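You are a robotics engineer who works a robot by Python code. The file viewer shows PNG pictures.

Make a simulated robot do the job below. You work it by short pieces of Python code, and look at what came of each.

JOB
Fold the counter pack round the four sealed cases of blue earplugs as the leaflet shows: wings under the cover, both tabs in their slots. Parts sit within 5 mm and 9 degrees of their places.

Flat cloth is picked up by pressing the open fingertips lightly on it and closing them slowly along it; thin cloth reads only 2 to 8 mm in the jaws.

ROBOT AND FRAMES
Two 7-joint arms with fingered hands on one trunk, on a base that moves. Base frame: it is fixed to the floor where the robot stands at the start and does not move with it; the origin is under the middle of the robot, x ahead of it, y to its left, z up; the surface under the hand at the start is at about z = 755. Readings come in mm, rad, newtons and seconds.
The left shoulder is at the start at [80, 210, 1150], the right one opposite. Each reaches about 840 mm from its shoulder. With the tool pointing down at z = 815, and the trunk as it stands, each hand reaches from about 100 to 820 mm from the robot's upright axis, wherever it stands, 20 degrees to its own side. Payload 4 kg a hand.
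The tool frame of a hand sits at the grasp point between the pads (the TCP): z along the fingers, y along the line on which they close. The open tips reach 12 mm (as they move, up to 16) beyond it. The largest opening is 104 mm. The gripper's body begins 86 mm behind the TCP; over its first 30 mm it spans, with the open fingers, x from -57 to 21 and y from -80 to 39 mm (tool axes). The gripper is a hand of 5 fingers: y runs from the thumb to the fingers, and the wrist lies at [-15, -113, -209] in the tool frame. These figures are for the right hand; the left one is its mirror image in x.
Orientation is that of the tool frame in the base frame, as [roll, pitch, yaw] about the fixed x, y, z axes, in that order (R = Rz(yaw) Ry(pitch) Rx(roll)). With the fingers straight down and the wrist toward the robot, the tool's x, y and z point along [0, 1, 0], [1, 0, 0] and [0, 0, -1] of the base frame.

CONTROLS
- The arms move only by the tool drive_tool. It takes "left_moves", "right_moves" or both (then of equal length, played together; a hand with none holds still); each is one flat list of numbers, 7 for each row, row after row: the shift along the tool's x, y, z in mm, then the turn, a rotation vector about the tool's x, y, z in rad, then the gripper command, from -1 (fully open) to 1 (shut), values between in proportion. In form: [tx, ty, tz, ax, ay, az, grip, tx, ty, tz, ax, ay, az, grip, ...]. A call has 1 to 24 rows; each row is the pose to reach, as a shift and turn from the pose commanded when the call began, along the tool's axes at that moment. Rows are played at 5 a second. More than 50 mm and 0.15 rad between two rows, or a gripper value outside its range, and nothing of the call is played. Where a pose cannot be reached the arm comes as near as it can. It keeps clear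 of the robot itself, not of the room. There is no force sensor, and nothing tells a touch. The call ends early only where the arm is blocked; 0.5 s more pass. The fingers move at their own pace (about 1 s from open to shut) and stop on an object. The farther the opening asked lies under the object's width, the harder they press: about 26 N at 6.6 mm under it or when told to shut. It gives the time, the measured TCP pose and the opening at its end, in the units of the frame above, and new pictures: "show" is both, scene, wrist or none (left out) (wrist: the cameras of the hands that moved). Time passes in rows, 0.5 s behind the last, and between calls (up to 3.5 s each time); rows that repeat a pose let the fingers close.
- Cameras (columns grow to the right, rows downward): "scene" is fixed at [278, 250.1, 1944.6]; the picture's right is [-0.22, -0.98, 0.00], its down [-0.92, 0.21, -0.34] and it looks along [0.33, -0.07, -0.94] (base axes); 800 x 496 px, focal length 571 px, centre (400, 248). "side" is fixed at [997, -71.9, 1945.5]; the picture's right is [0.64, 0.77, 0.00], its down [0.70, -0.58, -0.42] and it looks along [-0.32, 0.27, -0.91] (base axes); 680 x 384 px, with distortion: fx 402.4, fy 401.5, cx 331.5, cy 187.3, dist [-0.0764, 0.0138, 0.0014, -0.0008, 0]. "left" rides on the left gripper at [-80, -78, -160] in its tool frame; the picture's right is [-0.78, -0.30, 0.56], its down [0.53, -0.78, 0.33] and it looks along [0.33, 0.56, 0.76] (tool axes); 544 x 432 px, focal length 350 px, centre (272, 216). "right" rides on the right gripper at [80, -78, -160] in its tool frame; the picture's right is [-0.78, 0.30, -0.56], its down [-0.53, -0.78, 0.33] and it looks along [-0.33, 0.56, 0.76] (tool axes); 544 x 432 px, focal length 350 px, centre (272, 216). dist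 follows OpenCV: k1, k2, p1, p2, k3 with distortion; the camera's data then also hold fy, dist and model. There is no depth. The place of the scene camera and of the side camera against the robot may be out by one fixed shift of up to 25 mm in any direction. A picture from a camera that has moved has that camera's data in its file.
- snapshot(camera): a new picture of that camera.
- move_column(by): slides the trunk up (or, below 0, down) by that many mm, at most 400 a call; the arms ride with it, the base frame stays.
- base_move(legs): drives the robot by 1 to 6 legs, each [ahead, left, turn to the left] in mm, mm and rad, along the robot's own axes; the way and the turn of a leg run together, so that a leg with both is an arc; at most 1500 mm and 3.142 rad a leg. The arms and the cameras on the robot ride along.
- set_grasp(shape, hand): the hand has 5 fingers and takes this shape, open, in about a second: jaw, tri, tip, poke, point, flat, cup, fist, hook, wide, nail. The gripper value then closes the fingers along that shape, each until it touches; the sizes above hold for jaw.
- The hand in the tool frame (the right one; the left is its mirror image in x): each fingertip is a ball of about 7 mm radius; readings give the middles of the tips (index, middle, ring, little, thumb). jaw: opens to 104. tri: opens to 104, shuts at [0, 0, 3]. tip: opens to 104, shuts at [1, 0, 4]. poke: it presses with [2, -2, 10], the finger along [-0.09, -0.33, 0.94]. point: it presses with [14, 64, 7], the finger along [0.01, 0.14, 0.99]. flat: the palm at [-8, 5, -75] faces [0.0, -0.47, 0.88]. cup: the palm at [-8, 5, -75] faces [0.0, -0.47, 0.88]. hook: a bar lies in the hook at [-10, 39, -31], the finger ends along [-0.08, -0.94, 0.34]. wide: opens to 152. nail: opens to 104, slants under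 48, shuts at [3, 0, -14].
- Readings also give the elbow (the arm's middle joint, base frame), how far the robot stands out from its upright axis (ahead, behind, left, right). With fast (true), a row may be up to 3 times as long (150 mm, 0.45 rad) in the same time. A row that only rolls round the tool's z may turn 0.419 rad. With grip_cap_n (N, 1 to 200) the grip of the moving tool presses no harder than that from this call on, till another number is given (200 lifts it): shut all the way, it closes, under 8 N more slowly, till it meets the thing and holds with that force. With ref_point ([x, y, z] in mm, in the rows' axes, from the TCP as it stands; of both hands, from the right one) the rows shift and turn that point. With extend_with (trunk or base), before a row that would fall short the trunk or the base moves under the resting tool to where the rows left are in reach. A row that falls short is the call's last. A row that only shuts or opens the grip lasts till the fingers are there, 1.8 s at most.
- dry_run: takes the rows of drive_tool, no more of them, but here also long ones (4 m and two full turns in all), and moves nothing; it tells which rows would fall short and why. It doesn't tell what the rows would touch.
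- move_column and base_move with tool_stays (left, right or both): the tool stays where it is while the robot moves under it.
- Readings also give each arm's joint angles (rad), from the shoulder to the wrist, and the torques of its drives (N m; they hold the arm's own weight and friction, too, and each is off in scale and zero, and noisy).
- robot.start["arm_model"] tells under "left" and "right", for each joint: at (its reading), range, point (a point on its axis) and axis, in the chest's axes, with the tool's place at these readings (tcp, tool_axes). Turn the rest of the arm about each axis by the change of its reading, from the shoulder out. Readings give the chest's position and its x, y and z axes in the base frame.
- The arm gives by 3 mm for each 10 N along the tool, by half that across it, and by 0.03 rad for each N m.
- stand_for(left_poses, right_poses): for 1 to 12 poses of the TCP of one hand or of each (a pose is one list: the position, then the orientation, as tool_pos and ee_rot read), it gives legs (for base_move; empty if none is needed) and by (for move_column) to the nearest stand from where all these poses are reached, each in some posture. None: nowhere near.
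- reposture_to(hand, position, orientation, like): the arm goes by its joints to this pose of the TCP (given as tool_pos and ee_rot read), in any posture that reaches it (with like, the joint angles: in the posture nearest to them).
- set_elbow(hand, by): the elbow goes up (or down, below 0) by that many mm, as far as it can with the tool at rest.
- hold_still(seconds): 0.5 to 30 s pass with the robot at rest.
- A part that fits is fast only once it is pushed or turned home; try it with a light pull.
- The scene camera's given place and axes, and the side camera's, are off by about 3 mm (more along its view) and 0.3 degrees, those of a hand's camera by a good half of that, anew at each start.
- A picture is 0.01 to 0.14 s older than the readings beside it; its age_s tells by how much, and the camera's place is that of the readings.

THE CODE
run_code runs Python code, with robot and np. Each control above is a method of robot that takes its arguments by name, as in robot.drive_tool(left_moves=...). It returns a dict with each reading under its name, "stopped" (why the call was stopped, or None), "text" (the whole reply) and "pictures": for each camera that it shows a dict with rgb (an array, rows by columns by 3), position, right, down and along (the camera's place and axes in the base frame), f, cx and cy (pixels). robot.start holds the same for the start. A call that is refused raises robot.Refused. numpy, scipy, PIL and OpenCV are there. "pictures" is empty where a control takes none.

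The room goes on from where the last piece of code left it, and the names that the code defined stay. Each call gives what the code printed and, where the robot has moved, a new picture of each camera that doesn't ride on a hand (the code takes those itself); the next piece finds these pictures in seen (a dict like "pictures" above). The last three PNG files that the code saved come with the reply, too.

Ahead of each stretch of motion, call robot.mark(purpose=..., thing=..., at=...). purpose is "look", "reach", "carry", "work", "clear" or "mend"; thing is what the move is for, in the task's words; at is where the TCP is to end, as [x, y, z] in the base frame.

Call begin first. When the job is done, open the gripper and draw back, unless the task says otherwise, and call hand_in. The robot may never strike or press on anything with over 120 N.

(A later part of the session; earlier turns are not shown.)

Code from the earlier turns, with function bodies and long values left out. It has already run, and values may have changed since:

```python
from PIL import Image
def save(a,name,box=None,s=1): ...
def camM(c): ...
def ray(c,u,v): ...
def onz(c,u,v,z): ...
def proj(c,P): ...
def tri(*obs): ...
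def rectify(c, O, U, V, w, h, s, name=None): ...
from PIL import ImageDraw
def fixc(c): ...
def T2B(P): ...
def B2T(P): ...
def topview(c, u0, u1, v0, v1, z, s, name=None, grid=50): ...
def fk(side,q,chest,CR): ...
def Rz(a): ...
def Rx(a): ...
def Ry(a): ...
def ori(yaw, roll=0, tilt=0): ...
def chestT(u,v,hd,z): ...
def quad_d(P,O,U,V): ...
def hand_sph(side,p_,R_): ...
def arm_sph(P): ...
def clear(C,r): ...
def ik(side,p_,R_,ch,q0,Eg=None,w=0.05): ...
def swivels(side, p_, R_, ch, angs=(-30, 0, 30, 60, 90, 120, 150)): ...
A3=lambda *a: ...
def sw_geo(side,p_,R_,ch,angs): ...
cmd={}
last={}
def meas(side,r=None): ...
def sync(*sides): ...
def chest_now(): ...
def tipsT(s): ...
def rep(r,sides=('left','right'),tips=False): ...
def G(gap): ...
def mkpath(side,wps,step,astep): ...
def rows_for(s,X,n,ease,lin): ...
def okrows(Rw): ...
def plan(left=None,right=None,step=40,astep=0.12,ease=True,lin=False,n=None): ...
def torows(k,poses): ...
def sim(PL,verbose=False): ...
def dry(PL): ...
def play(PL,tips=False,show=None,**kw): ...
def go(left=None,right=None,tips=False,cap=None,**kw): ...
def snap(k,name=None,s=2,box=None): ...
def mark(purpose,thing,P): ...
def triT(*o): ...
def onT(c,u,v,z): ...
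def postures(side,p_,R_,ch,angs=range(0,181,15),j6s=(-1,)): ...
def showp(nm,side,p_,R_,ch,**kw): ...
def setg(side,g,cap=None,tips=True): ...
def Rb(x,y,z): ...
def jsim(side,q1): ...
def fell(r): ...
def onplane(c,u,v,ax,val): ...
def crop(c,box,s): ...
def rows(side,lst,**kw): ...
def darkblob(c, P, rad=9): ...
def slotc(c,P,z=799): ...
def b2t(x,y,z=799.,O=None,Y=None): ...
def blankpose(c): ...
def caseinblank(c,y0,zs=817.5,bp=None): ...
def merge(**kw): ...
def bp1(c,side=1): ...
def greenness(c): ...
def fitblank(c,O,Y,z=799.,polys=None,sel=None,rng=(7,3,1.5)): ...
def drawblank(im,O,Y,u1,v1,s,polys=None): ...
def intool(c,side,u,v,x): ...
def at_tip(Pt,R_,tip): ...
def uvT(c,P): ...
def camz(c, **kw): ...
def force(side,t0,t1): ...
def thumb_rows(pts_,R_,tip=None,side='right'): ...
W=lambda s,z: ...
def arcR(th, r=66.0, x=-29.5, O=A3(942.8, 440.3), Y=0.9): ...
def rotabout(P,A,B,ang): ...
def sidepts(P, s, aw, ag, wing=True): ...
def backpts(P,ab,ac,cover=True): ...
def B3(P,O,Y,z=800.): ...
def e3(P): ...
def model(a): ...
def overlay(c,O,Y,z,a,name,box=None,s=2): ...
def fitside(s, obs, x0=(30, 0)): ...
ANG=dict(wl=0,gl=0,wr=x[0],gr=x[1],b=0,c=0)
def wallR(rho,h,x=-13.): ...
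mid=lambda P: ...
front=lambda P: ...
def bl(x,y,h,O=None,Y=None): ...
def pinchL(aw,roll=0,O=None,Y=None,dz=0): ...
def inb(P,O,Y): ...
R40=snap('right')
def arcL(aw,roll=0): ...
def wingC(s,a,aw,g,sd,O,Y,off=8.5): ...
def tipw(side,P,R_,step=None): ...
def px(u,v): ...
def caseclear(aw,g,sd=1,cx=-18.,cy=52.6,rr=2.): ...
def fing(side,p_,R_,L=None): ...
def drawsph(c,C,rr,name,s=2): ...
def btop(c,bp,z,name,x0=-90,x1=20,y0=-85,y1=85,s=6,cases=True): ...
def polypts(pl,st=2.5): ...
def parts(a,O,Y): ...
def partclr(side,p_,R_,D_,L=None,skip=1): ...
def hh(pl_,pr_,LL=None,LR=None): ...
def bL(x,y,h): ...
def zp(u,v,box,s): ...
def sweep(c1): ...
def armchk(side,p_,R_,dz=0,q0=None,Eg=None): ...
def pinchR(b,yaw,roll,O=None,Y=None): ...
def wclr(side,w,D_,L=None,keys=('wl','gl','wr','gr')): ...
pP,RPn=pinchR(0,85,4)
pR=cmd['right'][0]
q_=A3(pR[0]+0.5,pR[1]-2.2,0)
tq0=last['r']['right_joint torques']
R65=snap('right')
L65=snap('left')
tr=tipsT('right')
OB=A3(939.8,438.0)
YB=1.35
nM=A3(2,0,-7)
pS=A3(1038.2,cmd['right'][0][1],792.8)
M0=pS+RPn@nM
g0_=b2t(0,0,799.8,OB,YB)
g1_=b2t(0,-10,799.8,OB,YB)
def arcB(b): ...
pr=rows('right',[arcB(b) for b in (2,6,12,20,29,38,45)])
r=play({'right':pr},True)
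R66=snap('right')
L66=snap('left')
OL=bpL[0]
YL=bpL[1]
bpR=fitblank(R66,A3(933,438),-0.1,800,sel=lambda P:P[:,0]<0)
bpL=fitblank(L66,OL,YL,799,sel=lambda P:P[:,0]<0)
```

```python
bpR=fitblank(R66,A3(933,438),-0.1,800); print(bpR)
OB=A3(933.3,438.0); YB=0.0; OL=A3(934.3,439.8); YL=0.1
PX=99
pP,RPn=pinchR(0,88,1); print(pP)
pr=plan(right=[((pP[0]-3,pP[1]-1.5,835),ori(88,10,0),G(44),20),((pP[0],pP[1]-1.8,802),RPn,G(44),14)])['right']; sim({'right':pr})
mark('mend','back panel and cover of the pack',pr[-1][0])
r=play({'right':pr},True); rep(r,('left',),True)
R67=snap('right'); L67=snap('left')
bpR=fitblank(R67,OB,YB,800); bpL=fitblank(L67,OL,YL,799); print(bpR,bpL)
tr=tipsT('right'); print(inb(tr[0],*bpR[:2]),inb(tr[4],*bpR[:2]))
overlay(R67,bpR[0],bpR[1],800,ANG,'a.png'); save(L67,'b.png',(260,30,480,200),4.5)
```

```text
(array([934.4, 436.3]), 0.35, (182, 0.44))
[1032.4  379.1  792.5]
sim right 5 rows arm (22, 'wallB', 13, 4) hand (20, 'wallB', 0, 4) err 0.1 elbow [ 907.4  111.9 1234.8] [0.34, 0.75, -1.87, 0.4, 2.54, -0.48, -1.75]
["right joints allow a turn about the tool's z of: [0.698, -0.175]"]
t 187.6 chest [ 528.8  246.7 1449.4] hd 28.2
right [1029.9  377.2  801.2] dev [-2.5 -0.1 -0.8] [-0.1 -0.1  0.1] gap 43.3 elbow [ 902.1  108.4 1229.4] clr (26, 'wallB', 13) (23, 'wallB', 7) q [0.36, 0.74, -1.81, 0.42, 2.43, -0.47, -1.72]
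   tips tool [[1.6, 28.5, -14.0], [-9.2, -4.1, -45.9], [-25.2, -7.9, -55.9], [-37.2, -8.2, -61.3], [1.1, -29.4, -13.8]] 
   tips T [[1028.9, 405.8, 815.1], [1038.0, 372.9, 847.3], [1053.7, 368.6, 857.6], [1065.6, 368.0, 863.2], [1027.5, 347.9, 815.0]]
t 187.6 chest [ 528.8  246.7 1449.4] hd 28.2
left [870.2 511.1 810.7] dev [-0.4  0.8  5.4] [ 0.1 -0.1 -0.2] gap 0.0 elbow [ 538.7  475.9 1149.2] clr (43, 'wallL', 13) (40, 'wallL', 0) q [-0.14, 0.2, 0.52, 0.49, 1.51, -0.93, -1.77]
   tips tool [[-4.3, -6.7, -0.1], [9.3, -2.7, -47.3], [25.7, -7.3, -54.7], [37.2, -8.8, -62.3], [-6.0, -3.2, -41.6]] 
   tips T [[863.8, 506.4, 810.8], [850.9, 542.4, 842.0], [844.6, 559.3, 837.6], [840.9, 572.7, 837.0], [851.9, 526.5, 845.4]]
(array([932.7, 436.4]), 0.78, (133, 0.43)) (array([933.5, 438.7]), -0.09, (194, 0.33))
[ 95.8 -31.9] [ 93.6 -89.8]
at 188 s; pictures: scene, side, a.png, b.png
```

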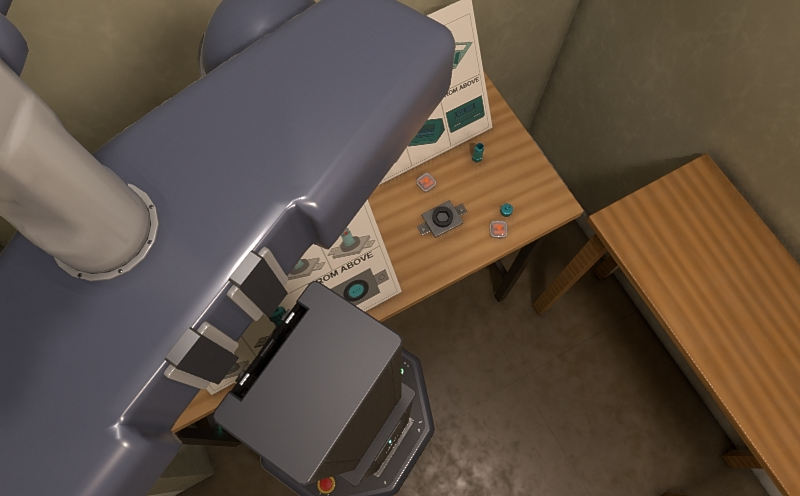

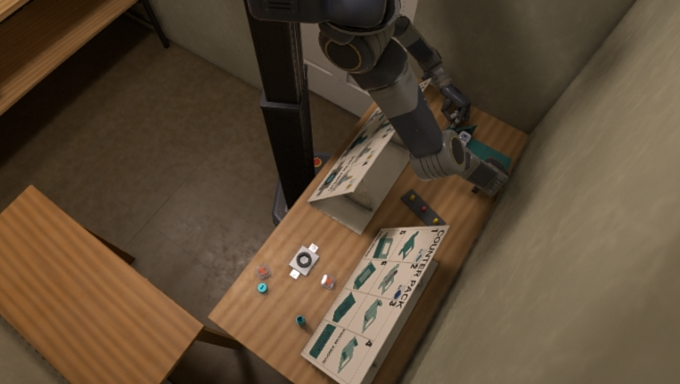

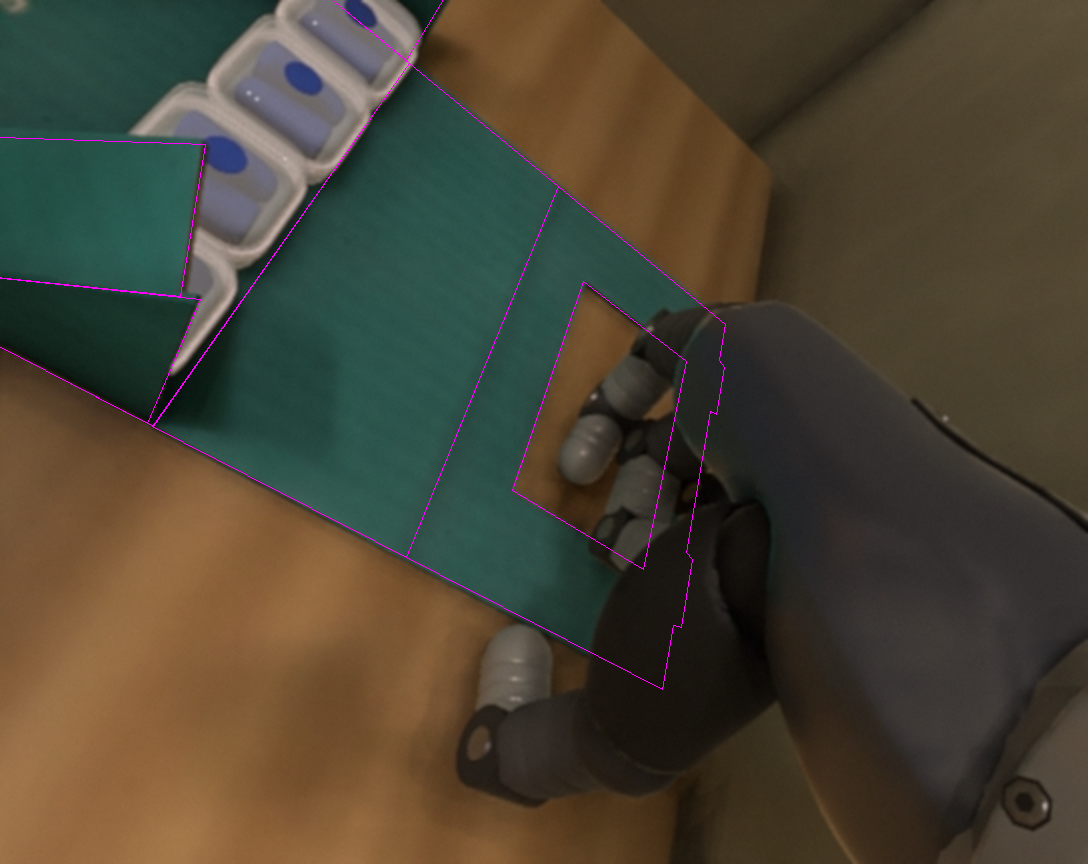

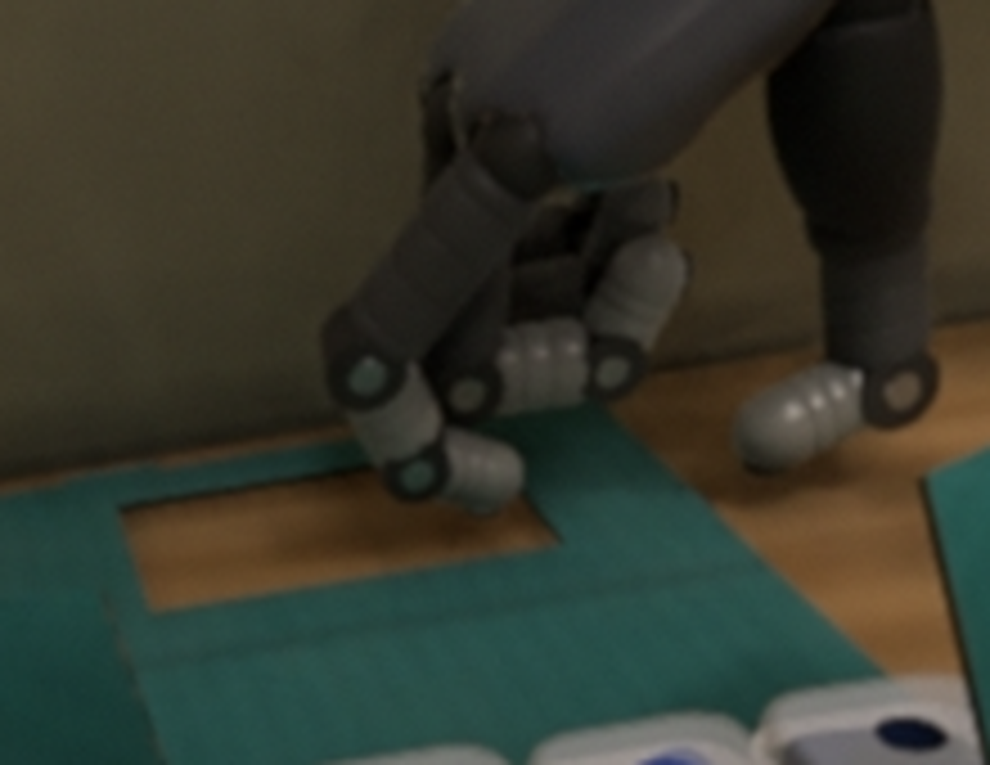

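```python
pR=cmd['right'][0]; q_=A3(pR[0]+0.5,pR[1]+1.8,0)
mark('work','back panel of the pack',q_+A3(0,0,790))
tq0=last['r']['right_joint torques']
r=play({'right':rows('right',[(q_+A3(0,0,797),),(q_+A3(0,0,792.5),),(q_+A3(0,0,790),)])},True); print(force('right',tq0,last['r']['right_joint torques']))
r=setg('right',1.0,9); print(force('right',tq0,last['r']['right_joint torques']))
R68=snap('right'); L68=snap('left'); bpR=fitblank(R68,OB,YB,800); print(bpR)
pS=A3(q_[0],q_[1],meas('right')[0][2])
r=play({'right':rows('right',[(pS+A3(0,0,1),),(pS+A3(-0.1,0,5),),(pS+A3(-0.5,0,10),)])},True); rep(r,('left',),True)
R69=snap('right'); L69=snap('left')
print(fitblank(L68,OL,YL,799,sel=lambda P:P[:,0]<0),fitblank(L69,OL,YL,799,sel=lambda P:P[:,0]<0))
save(L68,'a.png',(320,60,480,180),6);save(L69,'b.png',(320,60,480,180),6); save(R69,'c.png',(200,160,400,400),4)
```

```text
["right joints allow a turn about the tool's z of: [0.698, 0.0]"]
t 188.7 chest [ 526.7  246.2 1450.2] hd 28.2
right [1032.2  378.9  792.5] dev [-0.7 -0.2  2.5] [ 0.   0.1 -0. ] gap 43.4 elbow [ 893.2  124.9 1220. ] clr (23, 'wallB', 13) (20, 'wallB', 0) q [0.26, 0.7, -1.63, 0.28, 2.39, -0.54, -1.79]
   tips tool [[1.6, 28.5, -14.0], [-9.2, -4.1, -45.9], [-25.2, -7.9, -55.9], [-37.2, -8.2, -61.3], [2.0, -29.9, -14.5]] 
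   tips T [[1031.4, 407.4, 806.5], [1040.6, 374.4, 838.5], [1056.3, 370.1, 848.8], [1068.2, 369.3, 854.3], [1028.9, 349.1, 807.0]]
[-1.5 -3.2 12.9]
["right joints allow a turn about the tool's z of: [0.698, 0.0]"]
t 189.4 chest [ 526.8  246.6 1449.2] hd 28.2
right [1032.2  382.   792.8] dev [-0.7  2.9  2.8] [ 0.3  0.1 -0.2] gap 36.4 elbow [ 888.6  127.2 1218.4] clr (23, 'wallB', 13) (20, 'wallB', 0) q [0.26, 0.7, -1.62, 0.28, 2.4, -0.54, -1.8]
   tips tool [[1.7, 22.9, -14.3], [-9.2, -4.1, -45.9], [-25.2, -7.9, -55.9], [-37.2, -8.2, -61.3], [2.3, -26.2, -15.3]] 
   tips T [[1031.2, 404.9, 807.2], [1040.6, 377.3, 838.8], [1056.3, 372.9, 849.0], [1068.2, 372.1, 854.6], [1028.7, 355.8, 807.9]]
[ 0.4  0.9 10.1]
(array([934.3, 436.7]), 0.94, (125, 0.35))
["right joints allow a turn about the tool's z of: [0.698, -0.175]"]
t 190.6 chest [ 529.   246.8 1450.3] hd 28.2
right [1030.4  379.2  801.6] dev [-2.   0.1 -1.2] [0.1 0.1 0.2] gap 18.2 elbow [ 898.4  106.3 1227.6] clr (24, 'wallB', 13) (22, 'wallB', 0) q [0.36, 0.72, -1.72, 0.42, 2.32, -0.49, -1.68]
   tips tool [[3.9, 10.7, -13.8], [-9.0, -3.8, -47.8], [-24.8, -6.1, -56.9], [-36.1, -8.4, -62.9], [2.3, -19.8, -15.9]] 
   tips T [[1026.6, 390.0, 815.4], [1038.5, 375.0, 849.5], [1054.1, 372.2, 858.9], [1065.2, 369.6, 865.1], [1027.2, 359.4, 817.4]]
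t 190.6 chest [ 529.   246.8 1450.3] hd 28.2
left [870.4 511.3 810.6] dev [-0.3  1.   5.3] [-0.  -0.1 -0.2] gap 0.0 elbow [ 542.   477.1 1149.5] clr (42, 'wallL', 13) (40, 'wallL', 0) q [-0.14, 0.2, 0.52, 0.49, 1.5, -0.93, -1.77]
   tips tool [[-3.8, -6.4, 0.1], [9.3, -2.7, -47.3], [25.7, -7.3, -54.7], [37.2, -8.8, -62.3], [-6.0, -3.2, -41.6]] 
   tips T [[864.3, 507.0, 810.4], [851.0, 542.6, 841.8], [844.7, 559.5, 837.4], [841.0, 572.9, 836.8], [852.0, 526.7, 845.3]]
(array([934.2, 439.8]), 0.62, (71, 0.09)) (array([932.7, 438.5]), -0.55, (71, 0.11))
at 191 s; pictures: scene, side, a.png, b.png, c.png
```

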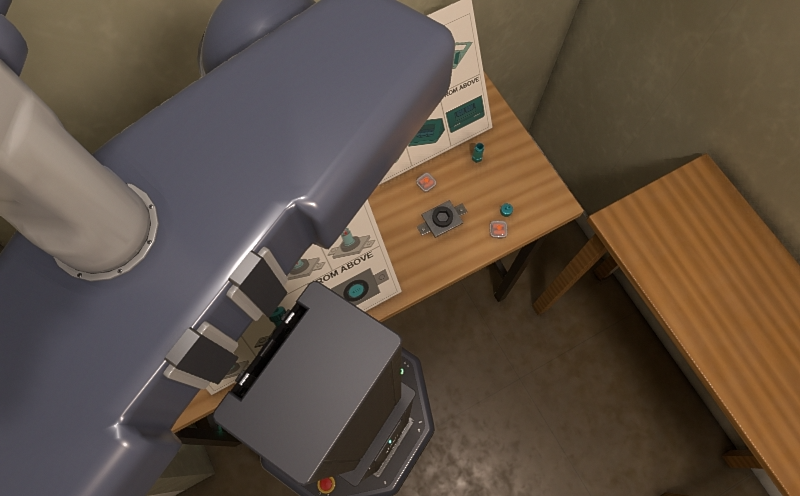

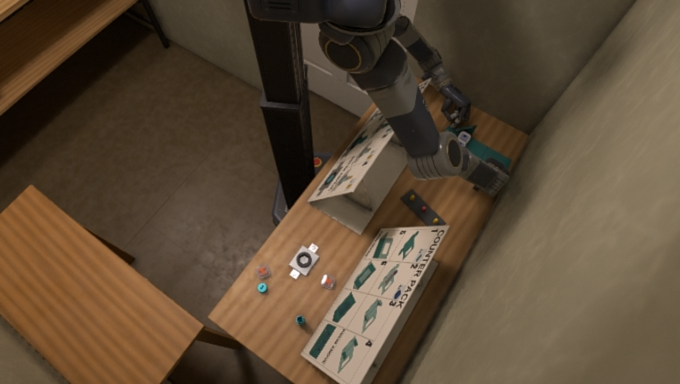

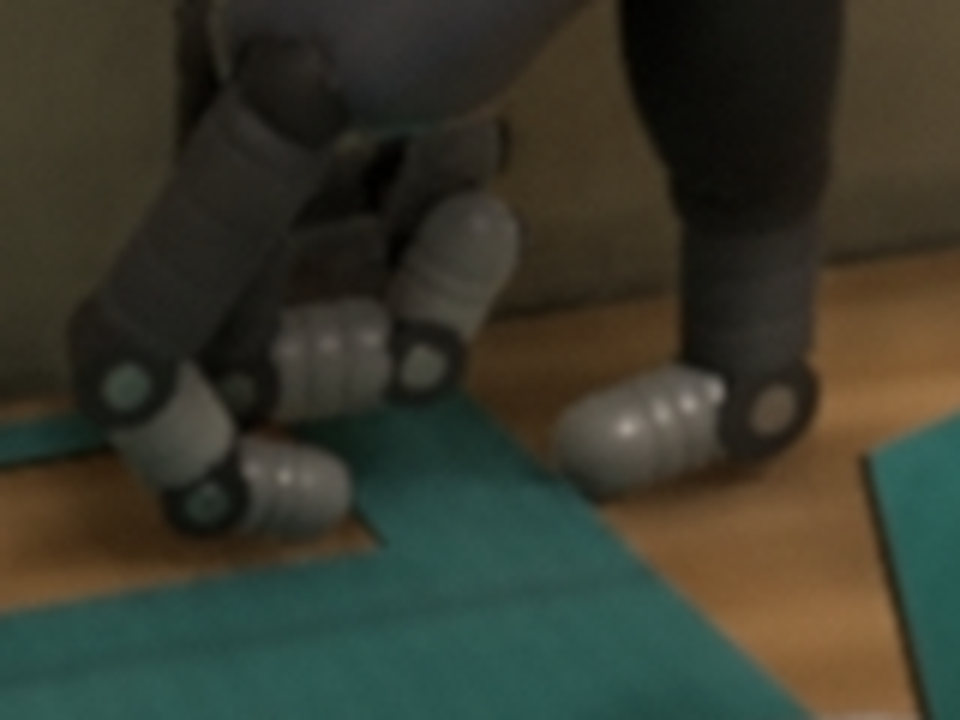

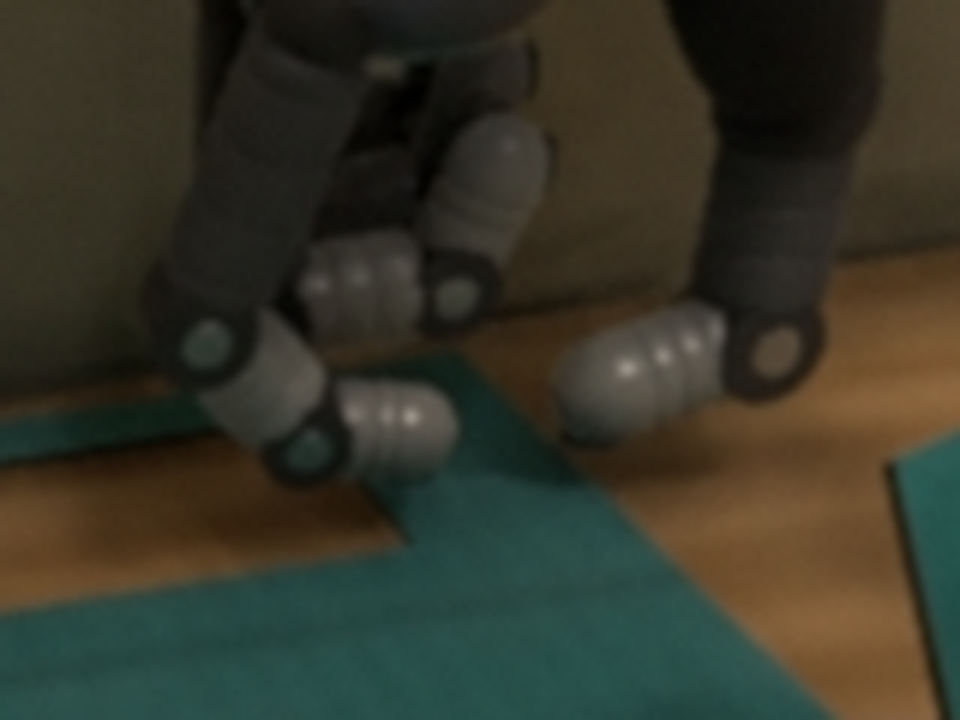

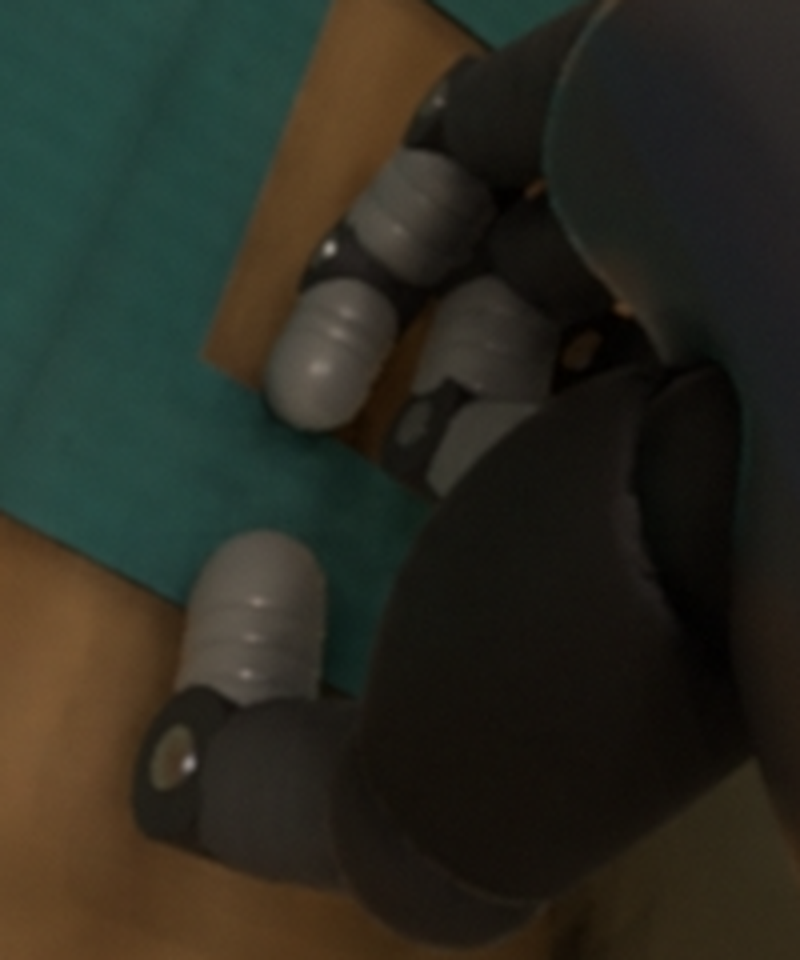

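```python
R70=snap('right'); L70=snap('left')
r=robot.snapshot(camera='left'); print(r['text'][:1500])
bpL=fitblank(L70,OL,YL,799,sel=lambda P:P[:,0]<0); print(bpL)
overlay(L70,bpL[0],bpL[1],799,ANG,'a.png',(240,60,480,200),4.5); save(R70,'c.png',(200,160,400,400),4)
```

```text
taken
(array([932.6, 438.4]), -0.55, (71, 0.13))
at 191 s; pictures: a.png, c.png
```

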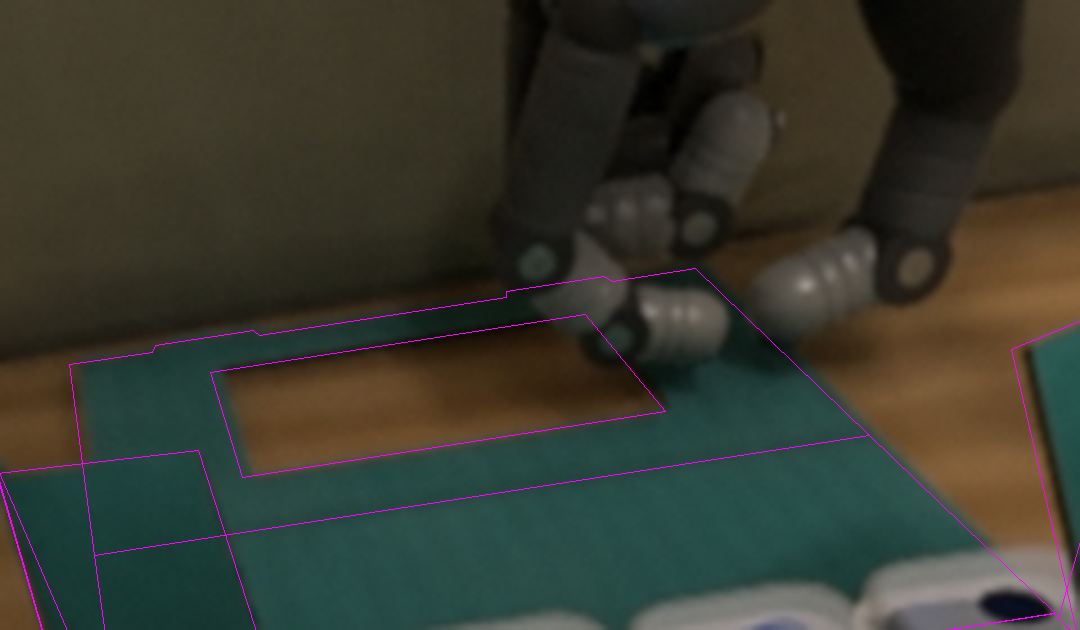

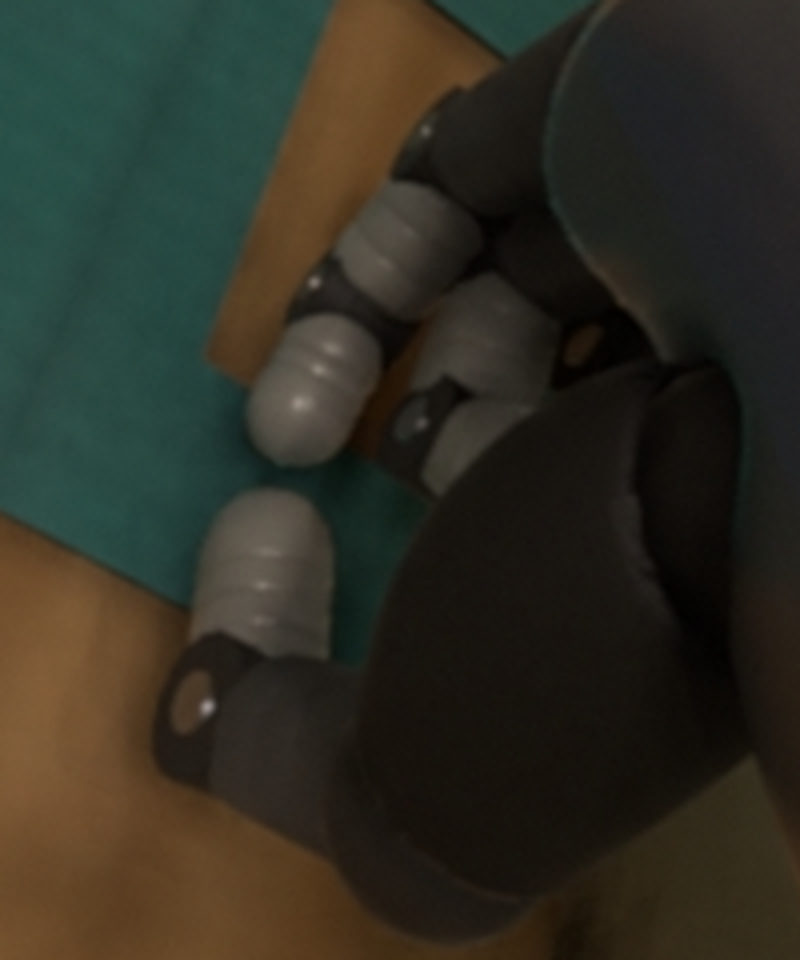

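```python
OL=bpL[0]; YL=bpL[1]; bpR=fitblank(R70,OB,YB,800); print(bpR)
r=setg('right',G(43),9)
tr=tipsT('right'); a_,b_=inb(tr[0],*bpR[:2]),inb(tr[4],*bpR[:2]); print(a_,b_)
pR=cmd['right'][0]; q_=A3(pR[0]+1,pR[1]+(-58.9-(a_[1]+b_[1])/2),0)
mark('work','back panel of the pack',q_+A3(0,0,792.8))
tq0=last['r']['right_joint torques']
r=play({'right':rows('right',[(q_+A3(0,0,797),),(q_+A3(0,0,792.8),)])},True); print(force('right',tq0,last['r']['right_joint torques']))
L71=snap('left')
r=setg('right',1.0,6); print(force('right',tq0,last['r']['right_joint torques']))
R72=snap('right'); L72=snap('left'); bpR=fitblank(R72,OB,YB,800); print(bpR)
tr=tipsT('right'); print(inb(tr[0],*bpR[:2]),inb(tr[4],*bpR[:2]))
save(L71,'a.png',(320,60,480,180),6);save(L72,'b.png',(320,60,480,180),6); save(R72,'c.png',(200,160,400,400),4)
```

```text
(array([932.8, 435.3]), 0.69, (118, 0.69))
["right joints allow a turn about the tool's z of: [0.698, -0.175]"]
t 192.3 chest [ 529.   246.9 1450.3] hd 28.2
right [1030.2  379.3  801.4] dev [-2.3  0.2 -1.4] [0.1 0.2 0.2] gap 43.4 elbow [ 899.5  105.  1225.4] clr (24, 'wallB', 13) (21, 'wallB', 0) q [0.36, 0.72, -1.72, 0.42, 2.32, -0.49, -1.68]
   tips tool [[1.1, 29.5, -14.6], [-8.4, -4.1, -47.7], [-24.5, -7.6, -54.7], [-36.0, -7.7, -61.8], [1.3, -29.7, -15.1]] 
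   tips T [[1029.8, 408.8, 816.0], [1037.8, 374.9, 849.2], [1053.6, 370.9, 856.4], [1065.0, 370.4, 863.7], [1027.7, 349.7, 816.4]]
[ 96.7 -27.6] [ 93.9 -86.8]
["right joints allow a turn about the tool's z of: [0.698, -0.175]"]
t 193.0 chest [ 529.   247.1 1450.4] hd 28.2
right [1031.8  377.4  793.2] dev [-1.6  0.   0.4] [0.2 0.2 0.1] gap 43.4 elbow [ 889.5  117.6 1222.1] clr (23, 'wallB', 13) (20, 'wallB', 0) q [0.29, 0.7, -1.64, 0.32, 2.36, -0.53, -1.77]
   tips tool [[1.2, 28.0, -14.2], [-8.4, -4.1, -47.7], [-24.5, -7.6, -54.7], [-36.0, -7.7, -61.8], [1.3, -29.7, -15.1]] 
   tips T [[1031.3, 405.4, 807.5], [1039.4, 372.9, 841.0], [1055.3, 368.9, 848.2], [1066.7, 368.4, 855.5], [1029.3, 347.7, 808.2]]
[0.9 0.8 1.3]
["right joints allow a turn about the tool's z of: [0.698, -0.175]"]
t 193.7 chest [ 528.6  247.1 1450.3] hd 28.2
right [1031.8  377.8  792.9] dev [-1.6  0.4  0.1] [0.2 0.2 0.1] gap 33.2 elbow [ 889.3  121.3 1221.9] clr (23, 'wallB', 13) (20, 'wallB', 0) q [0.28, 0.7, -1.63, 0.31, 2.37, -0.54, -1.78]
   tips tool [[1.7, 22.8, -14.2], [-8.4, -4.1, -47.7], [-24.5, -7.6, -54.7], [-36.0, -7.7, -61.8], [2.2, -24.5, -15.3]] 
   tips T [[1030.7, 400.6, 807.2], [1039.4, 373.3, 840.7], [1055.3, 369.3, 847.9], [1066.7, 368.8, 855.2], [1028.6, 353.4, 808.1]]
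[-0.5  0.1  5.4]
(array([932.1, 436.5]), 0.15, (124, 0.36))
[ 98.4 -36.1] [ 96.3 -83.4]
at 194 s; pictures: scene, side, a.png, b.png, c.png
```

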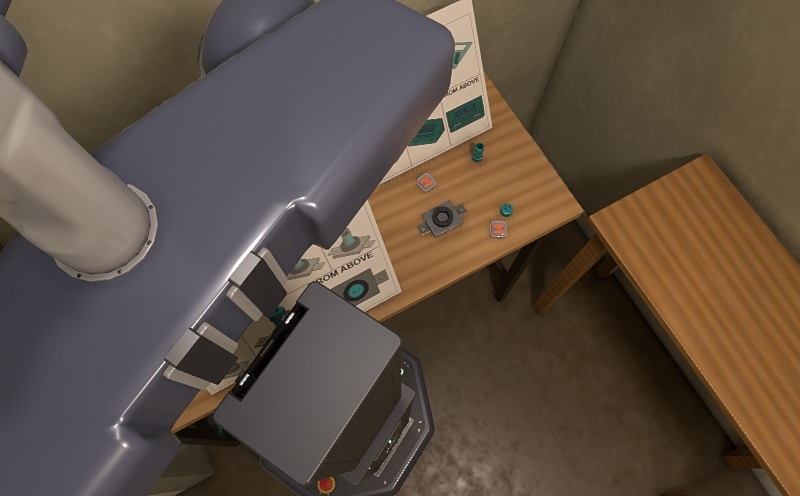

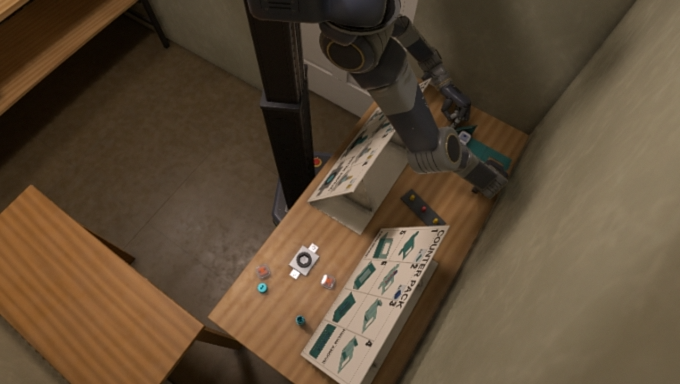

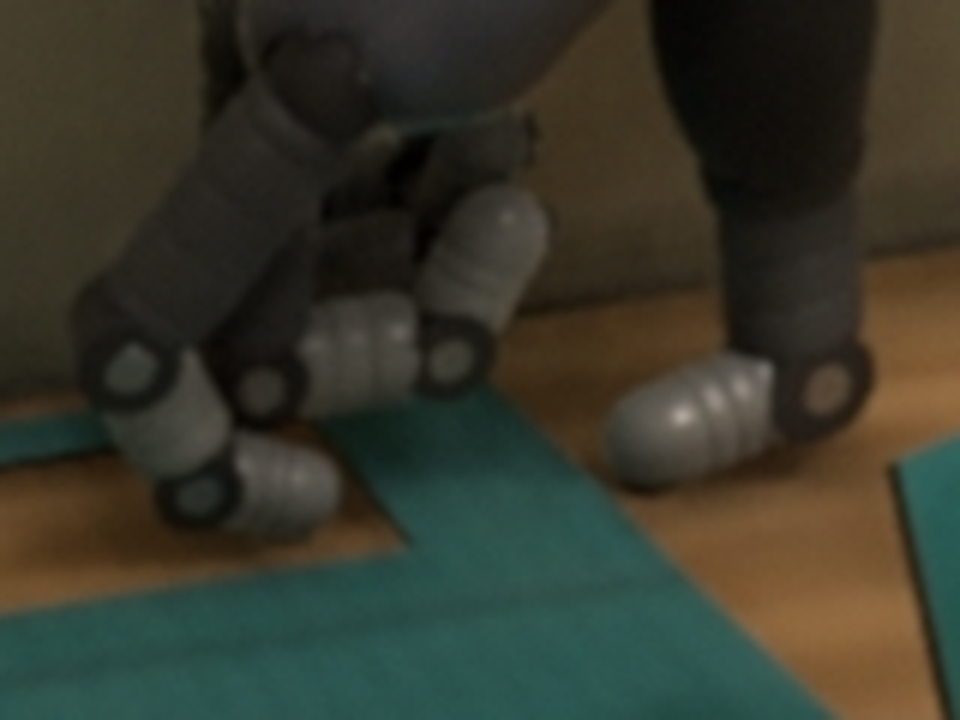

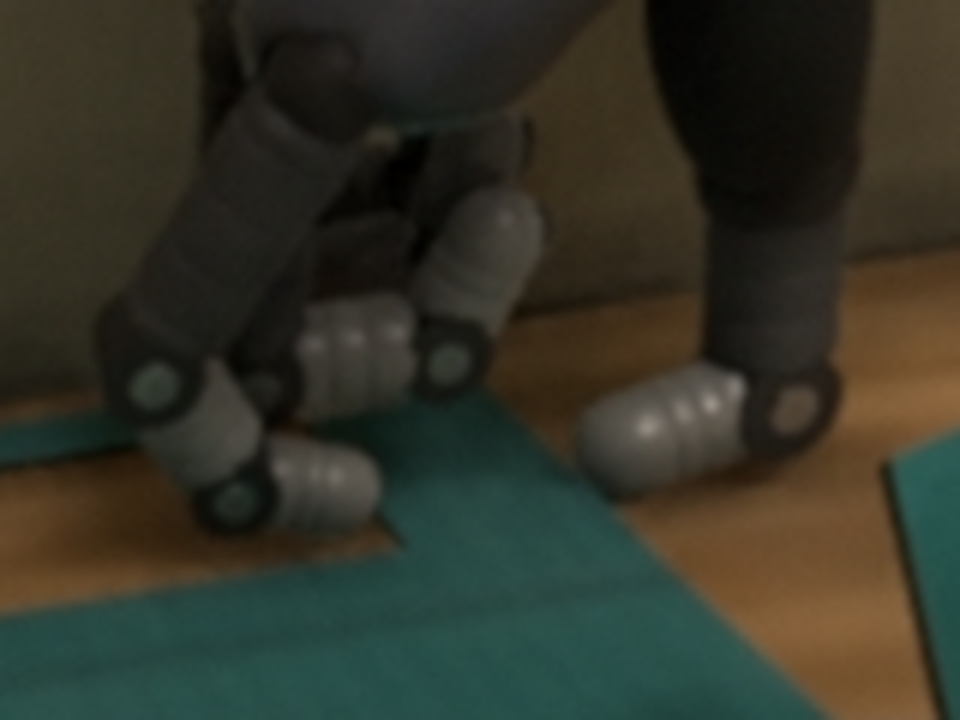

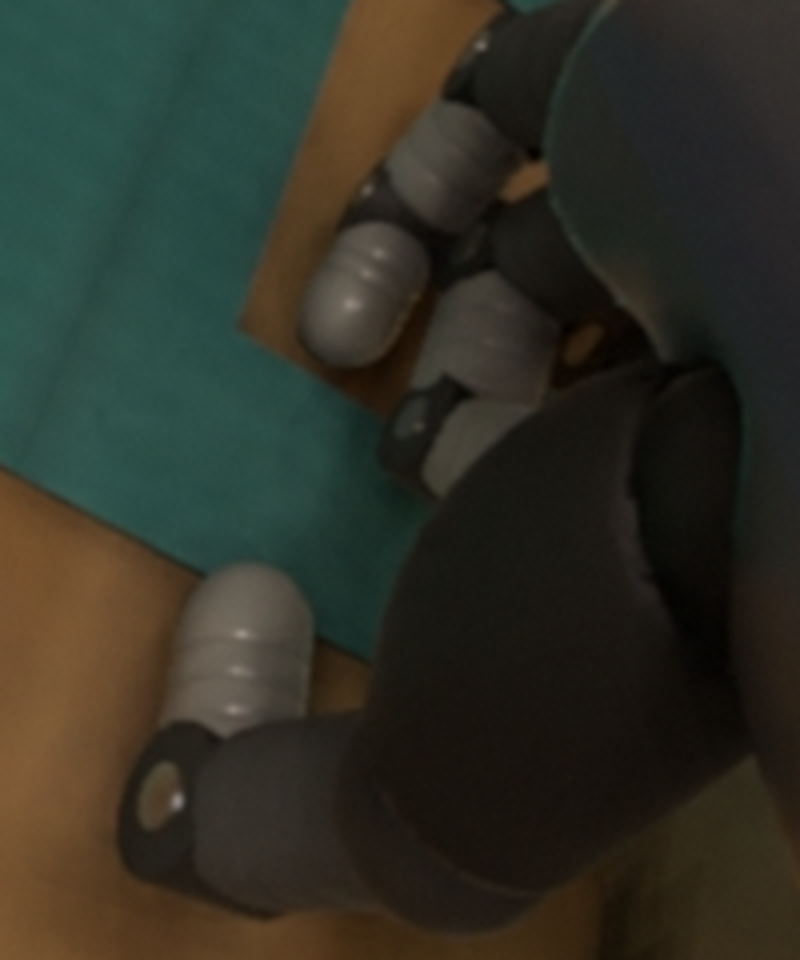

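```python
def zoomdraw(c,box,s,name,pts=(),circ=(),lines=()):
    im=Image.fromarray(np.asarray(c['rgb']).astype(np.uint8)).crop(box); im=im.resize((int(im.width*s),int(im.height*s)),Image.BICUBIC)
    im=Image.fromarray(np.clip(np.asarray(im)*1.8,0,255).astype(np.uint8)); d=ImageDraw.Draw(im)
    f_=lambda P:(proj(c,T2B(np.atleast_2d(P)))-A3(*box[:2])+0.5)*s
    for P,r_ in circ:
        u,v=f_(P)[0]; q=r_*350/((T2B(P)-c['position'])@np.array(c['along']))*s; d.ellipse([u-q,v-q,u+q,v+q],outline=(255,255,0)); d.point([u,v],fill=(255,0,0))
    for L_ in lines: d.line([tuple(x) for x in f_(np.array(L_))],fill=(255,0,255))
    im.save(name)
tr=tipsT('right')
zoomdraw(L72,(345,115,445,160),11,'a.png',circ=[(tr[0],7),(tr[4],7)])
zoomdraw(R72,(230,195,330,340),6.5,'b.png',circ=[(tr[0],7),(tr[4],7)])
zoomdraw(R40,(235,10,335,125),8,'c.png')
```

```text
at 194 s; pictures: a.png, b.png, c.png
```

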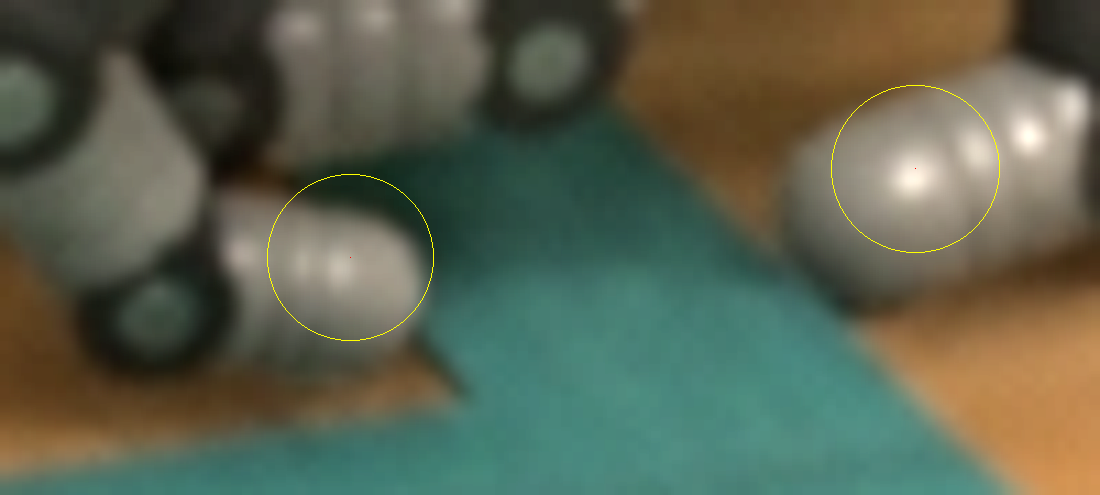

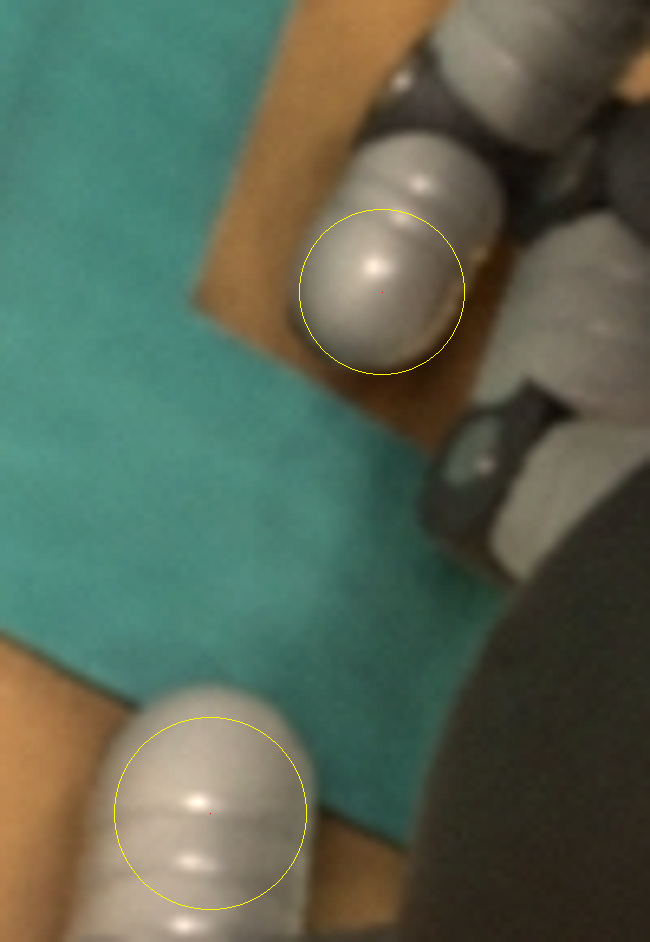

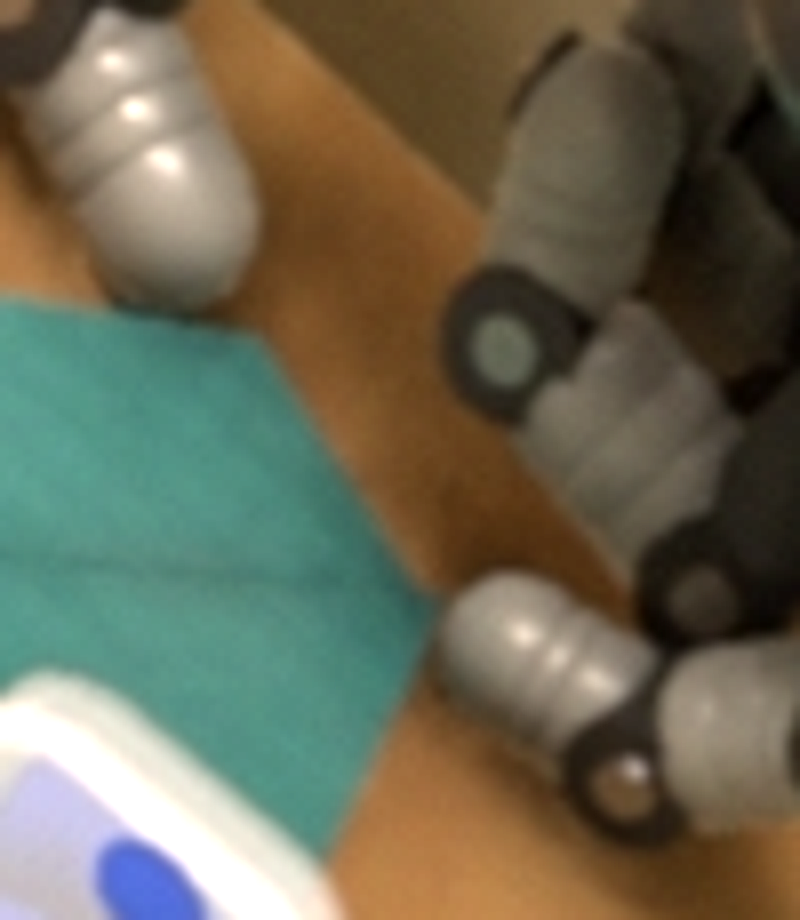

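```python
pR=cmd['right'][0]
r=play({'right':rows('right',[(pR+A3(0,-2,0.2),),(pR+A3(0,-4,0.4),)])},True); print(force('right',tq0,last['r']['right_joint torques']))
R73=snap('right'); L73=snap('left'); bpR=fitblank(R73,OB,YB,800); print(bpR,fitblank(L73,OL,YL,799,sel=lambda P:P[:,0]<0))
tr=tipsT('right'); print(inb(tr[0],*bpR[:2]),inb(tr[4],*bpR[:2]))
zoomdraw(L73,(345,115,445,160),11,'a.png',circ=[(tr[0],7),(tr[4],7)])
zoomdraw(R73,(230,195,330,340),6.5,'b.png',circ=[(tr[0],7),(tr[4],7)])
```

```text
["right joints allow a turn about the tool's z of: [0.698, -0.175]"]
t 194.6 chest [ 528.7  246.8 1450.3] hd 28.2
right [1031.7  373.6  793.2] dev [-1.7  0.2  0. ] [0.1 0.2 0.2] gap 27.4 elbow [ 888.2  112.2 1222.1] clr (23, 'wallB', 13) (20, 'wallB', 0) q [0.32, 0.7, -1.65, 0.34, 2.35, -0.53, -1.77]
   tips tool [[3.0, 16.8, -14.4], [-8.9, -3.7, -50.0], [-26.0, -6.8, -57.8], [-36.4, -8.2, -64.3], [0.4, -25.1, -15.0]] 
   tips T [[1029.0, 390.5, 807.6], [1039.8, 369.6, 843.3], [1056.6, 365.9, 851.3], [1066.9, 364.2, 858.0], [1030.3, 348.5, 808.2]]
[-0.6 -0.   1.5]
(array([931. , 433.9]), -2.19, (127, 0.41)) (array([930.3, 436.5]), -2.46, (68, 0.11))
[ 99.6 -39.7] [102.5 -81.5]
at 195 s; pictures: scene, side, a.png, b.png
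```

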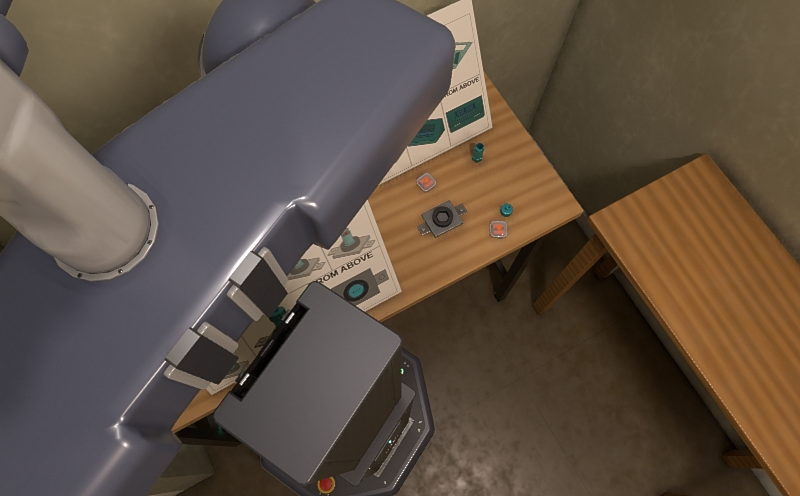

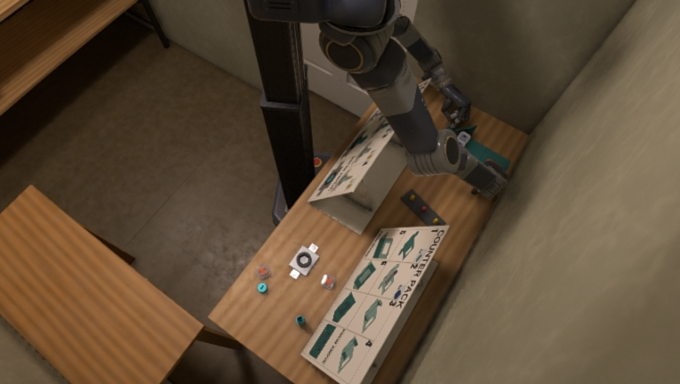

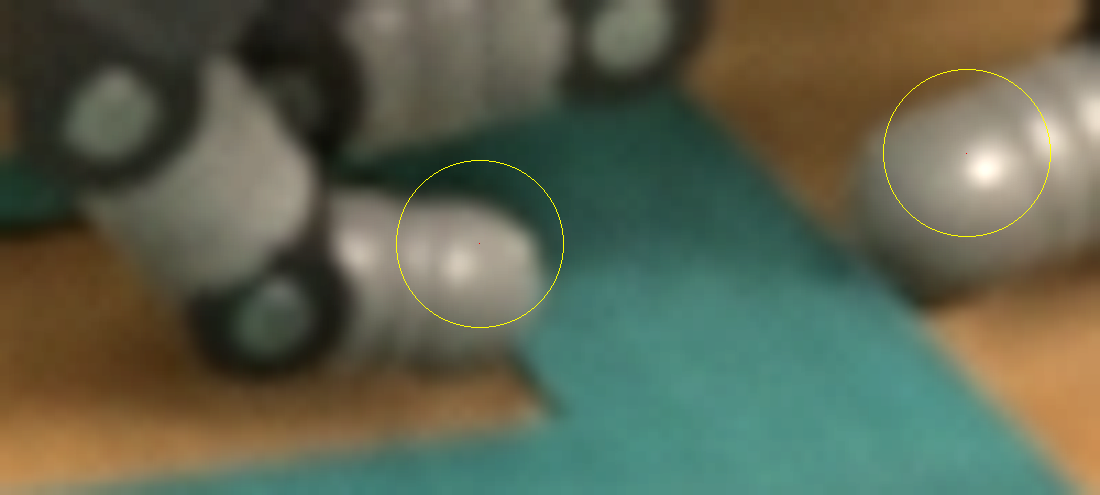

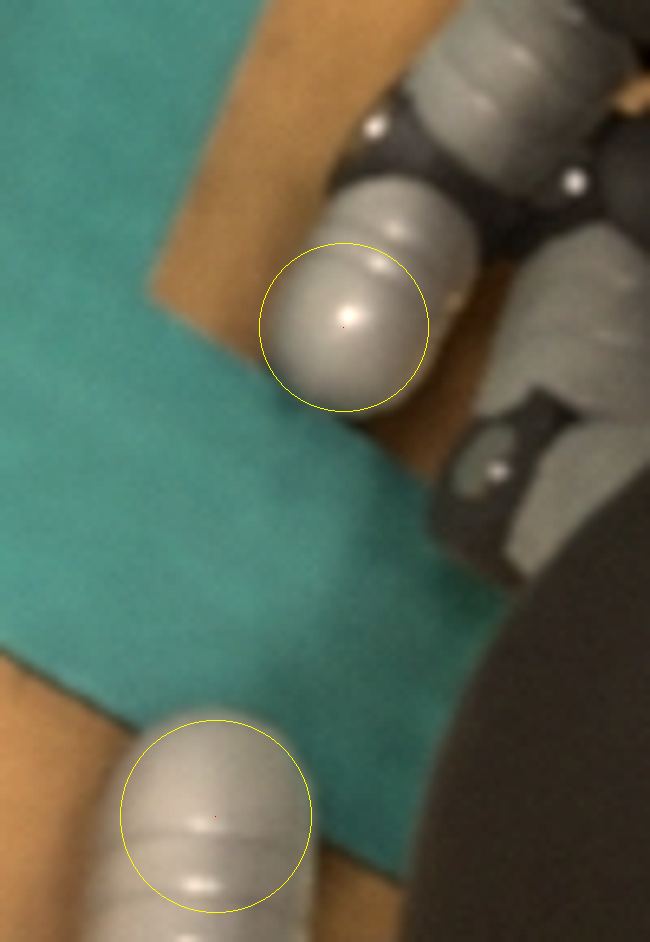

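```python
OB=A3(931.0,433.9); YB=-2.25; OL=A3(930.5,436.5); YL=-2.4
pS=cmd['right'][0].copy()
mark('work','back panel of the pack',pS+A3(0,0,13))
r=play({'right':rows('right',[(pS+A3(0,0,2),),(pS+A3(-0.2,0,7),),(pS+A3(-0.8,0,13),)])},True); rep(r,('left',),True)
R74=snap('right'); L74=snap('left'); bpL=fitblank(L74,OL,YL,799,sel=lambda P:P[:,0]<0); print(bpL)
ANG.update(b=6,c=3)
overlay(L74,bpL[0],bpL[1],799,ANG,'a.png',(240,60,480,200),4.5); overlay(R74,OB,YB,800,ANG,'b.png')
```

```text
["right joints allow a turn about the tool's z of: [0.698, -0.175]"]
t 195.7 chest [ 529.4  246.8 1450.3] hd 28.2
right [1031.   374.1  805. ] dev [-1.6  0.7 -1.2] [0.1 0.1 0.2] gap 24.8 elbow [ 895.5   99.1 1227.1] clr (23, 'wallB', 13) (21, 'wallB', 0) q [0.4, 0.72, -1.73, 0.45, 2.28, -0.49, -1.66]
   tips tool [[3.1, 18.0, -12.3], [-9.1, -3.1, -58.5], [-25.4, -6.0, -65.0], [-35.8, -6.7, -69.7], [0.8, -25.6, -14.1]] 
   tips T [[1028.3, 392.2, 817.3], [1039.0, 370.7, 863.6], [1055.1, 367.3, 870.4], [1065.4, 366.2, 875.3], [1029.2, 348.6, 819.0]]
t 195.7 chest [ 529.4  246.8 1450.3] hd 28.2
left [871.6 512.3 811.2] dev [1.  2.  5.9] [ 0.  -0.1 -0.2] gap 0.0 elbow [ 539.5  474.3 1151.9] clr (42, 'wallL', 13) (39, 'wallL', 0) q [-0.14, 0.2, 0.52, 0.49, 1.5, -0.93, -1.77]
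   tips tool [[-4.6, -7.6, -0.8], [9.3, -2.7, -47.3], [25.7, -7.3, -54.7], [37.2, -8.8, -62.3], [-6.0, -3.2, -41.6]] 
   tips T [[864.0, 507.6, 811.8], [852.3, 543.6, 842.4], [846.0, 560.5, 838.1], [842.2, 573.9, 837.5], [853.3, 527.7, 845.9]]
(array([931.9, 434.1]), -0.99, (61, 0.12))
at 196 s; pictures: scene, side, a.png, b.png
```

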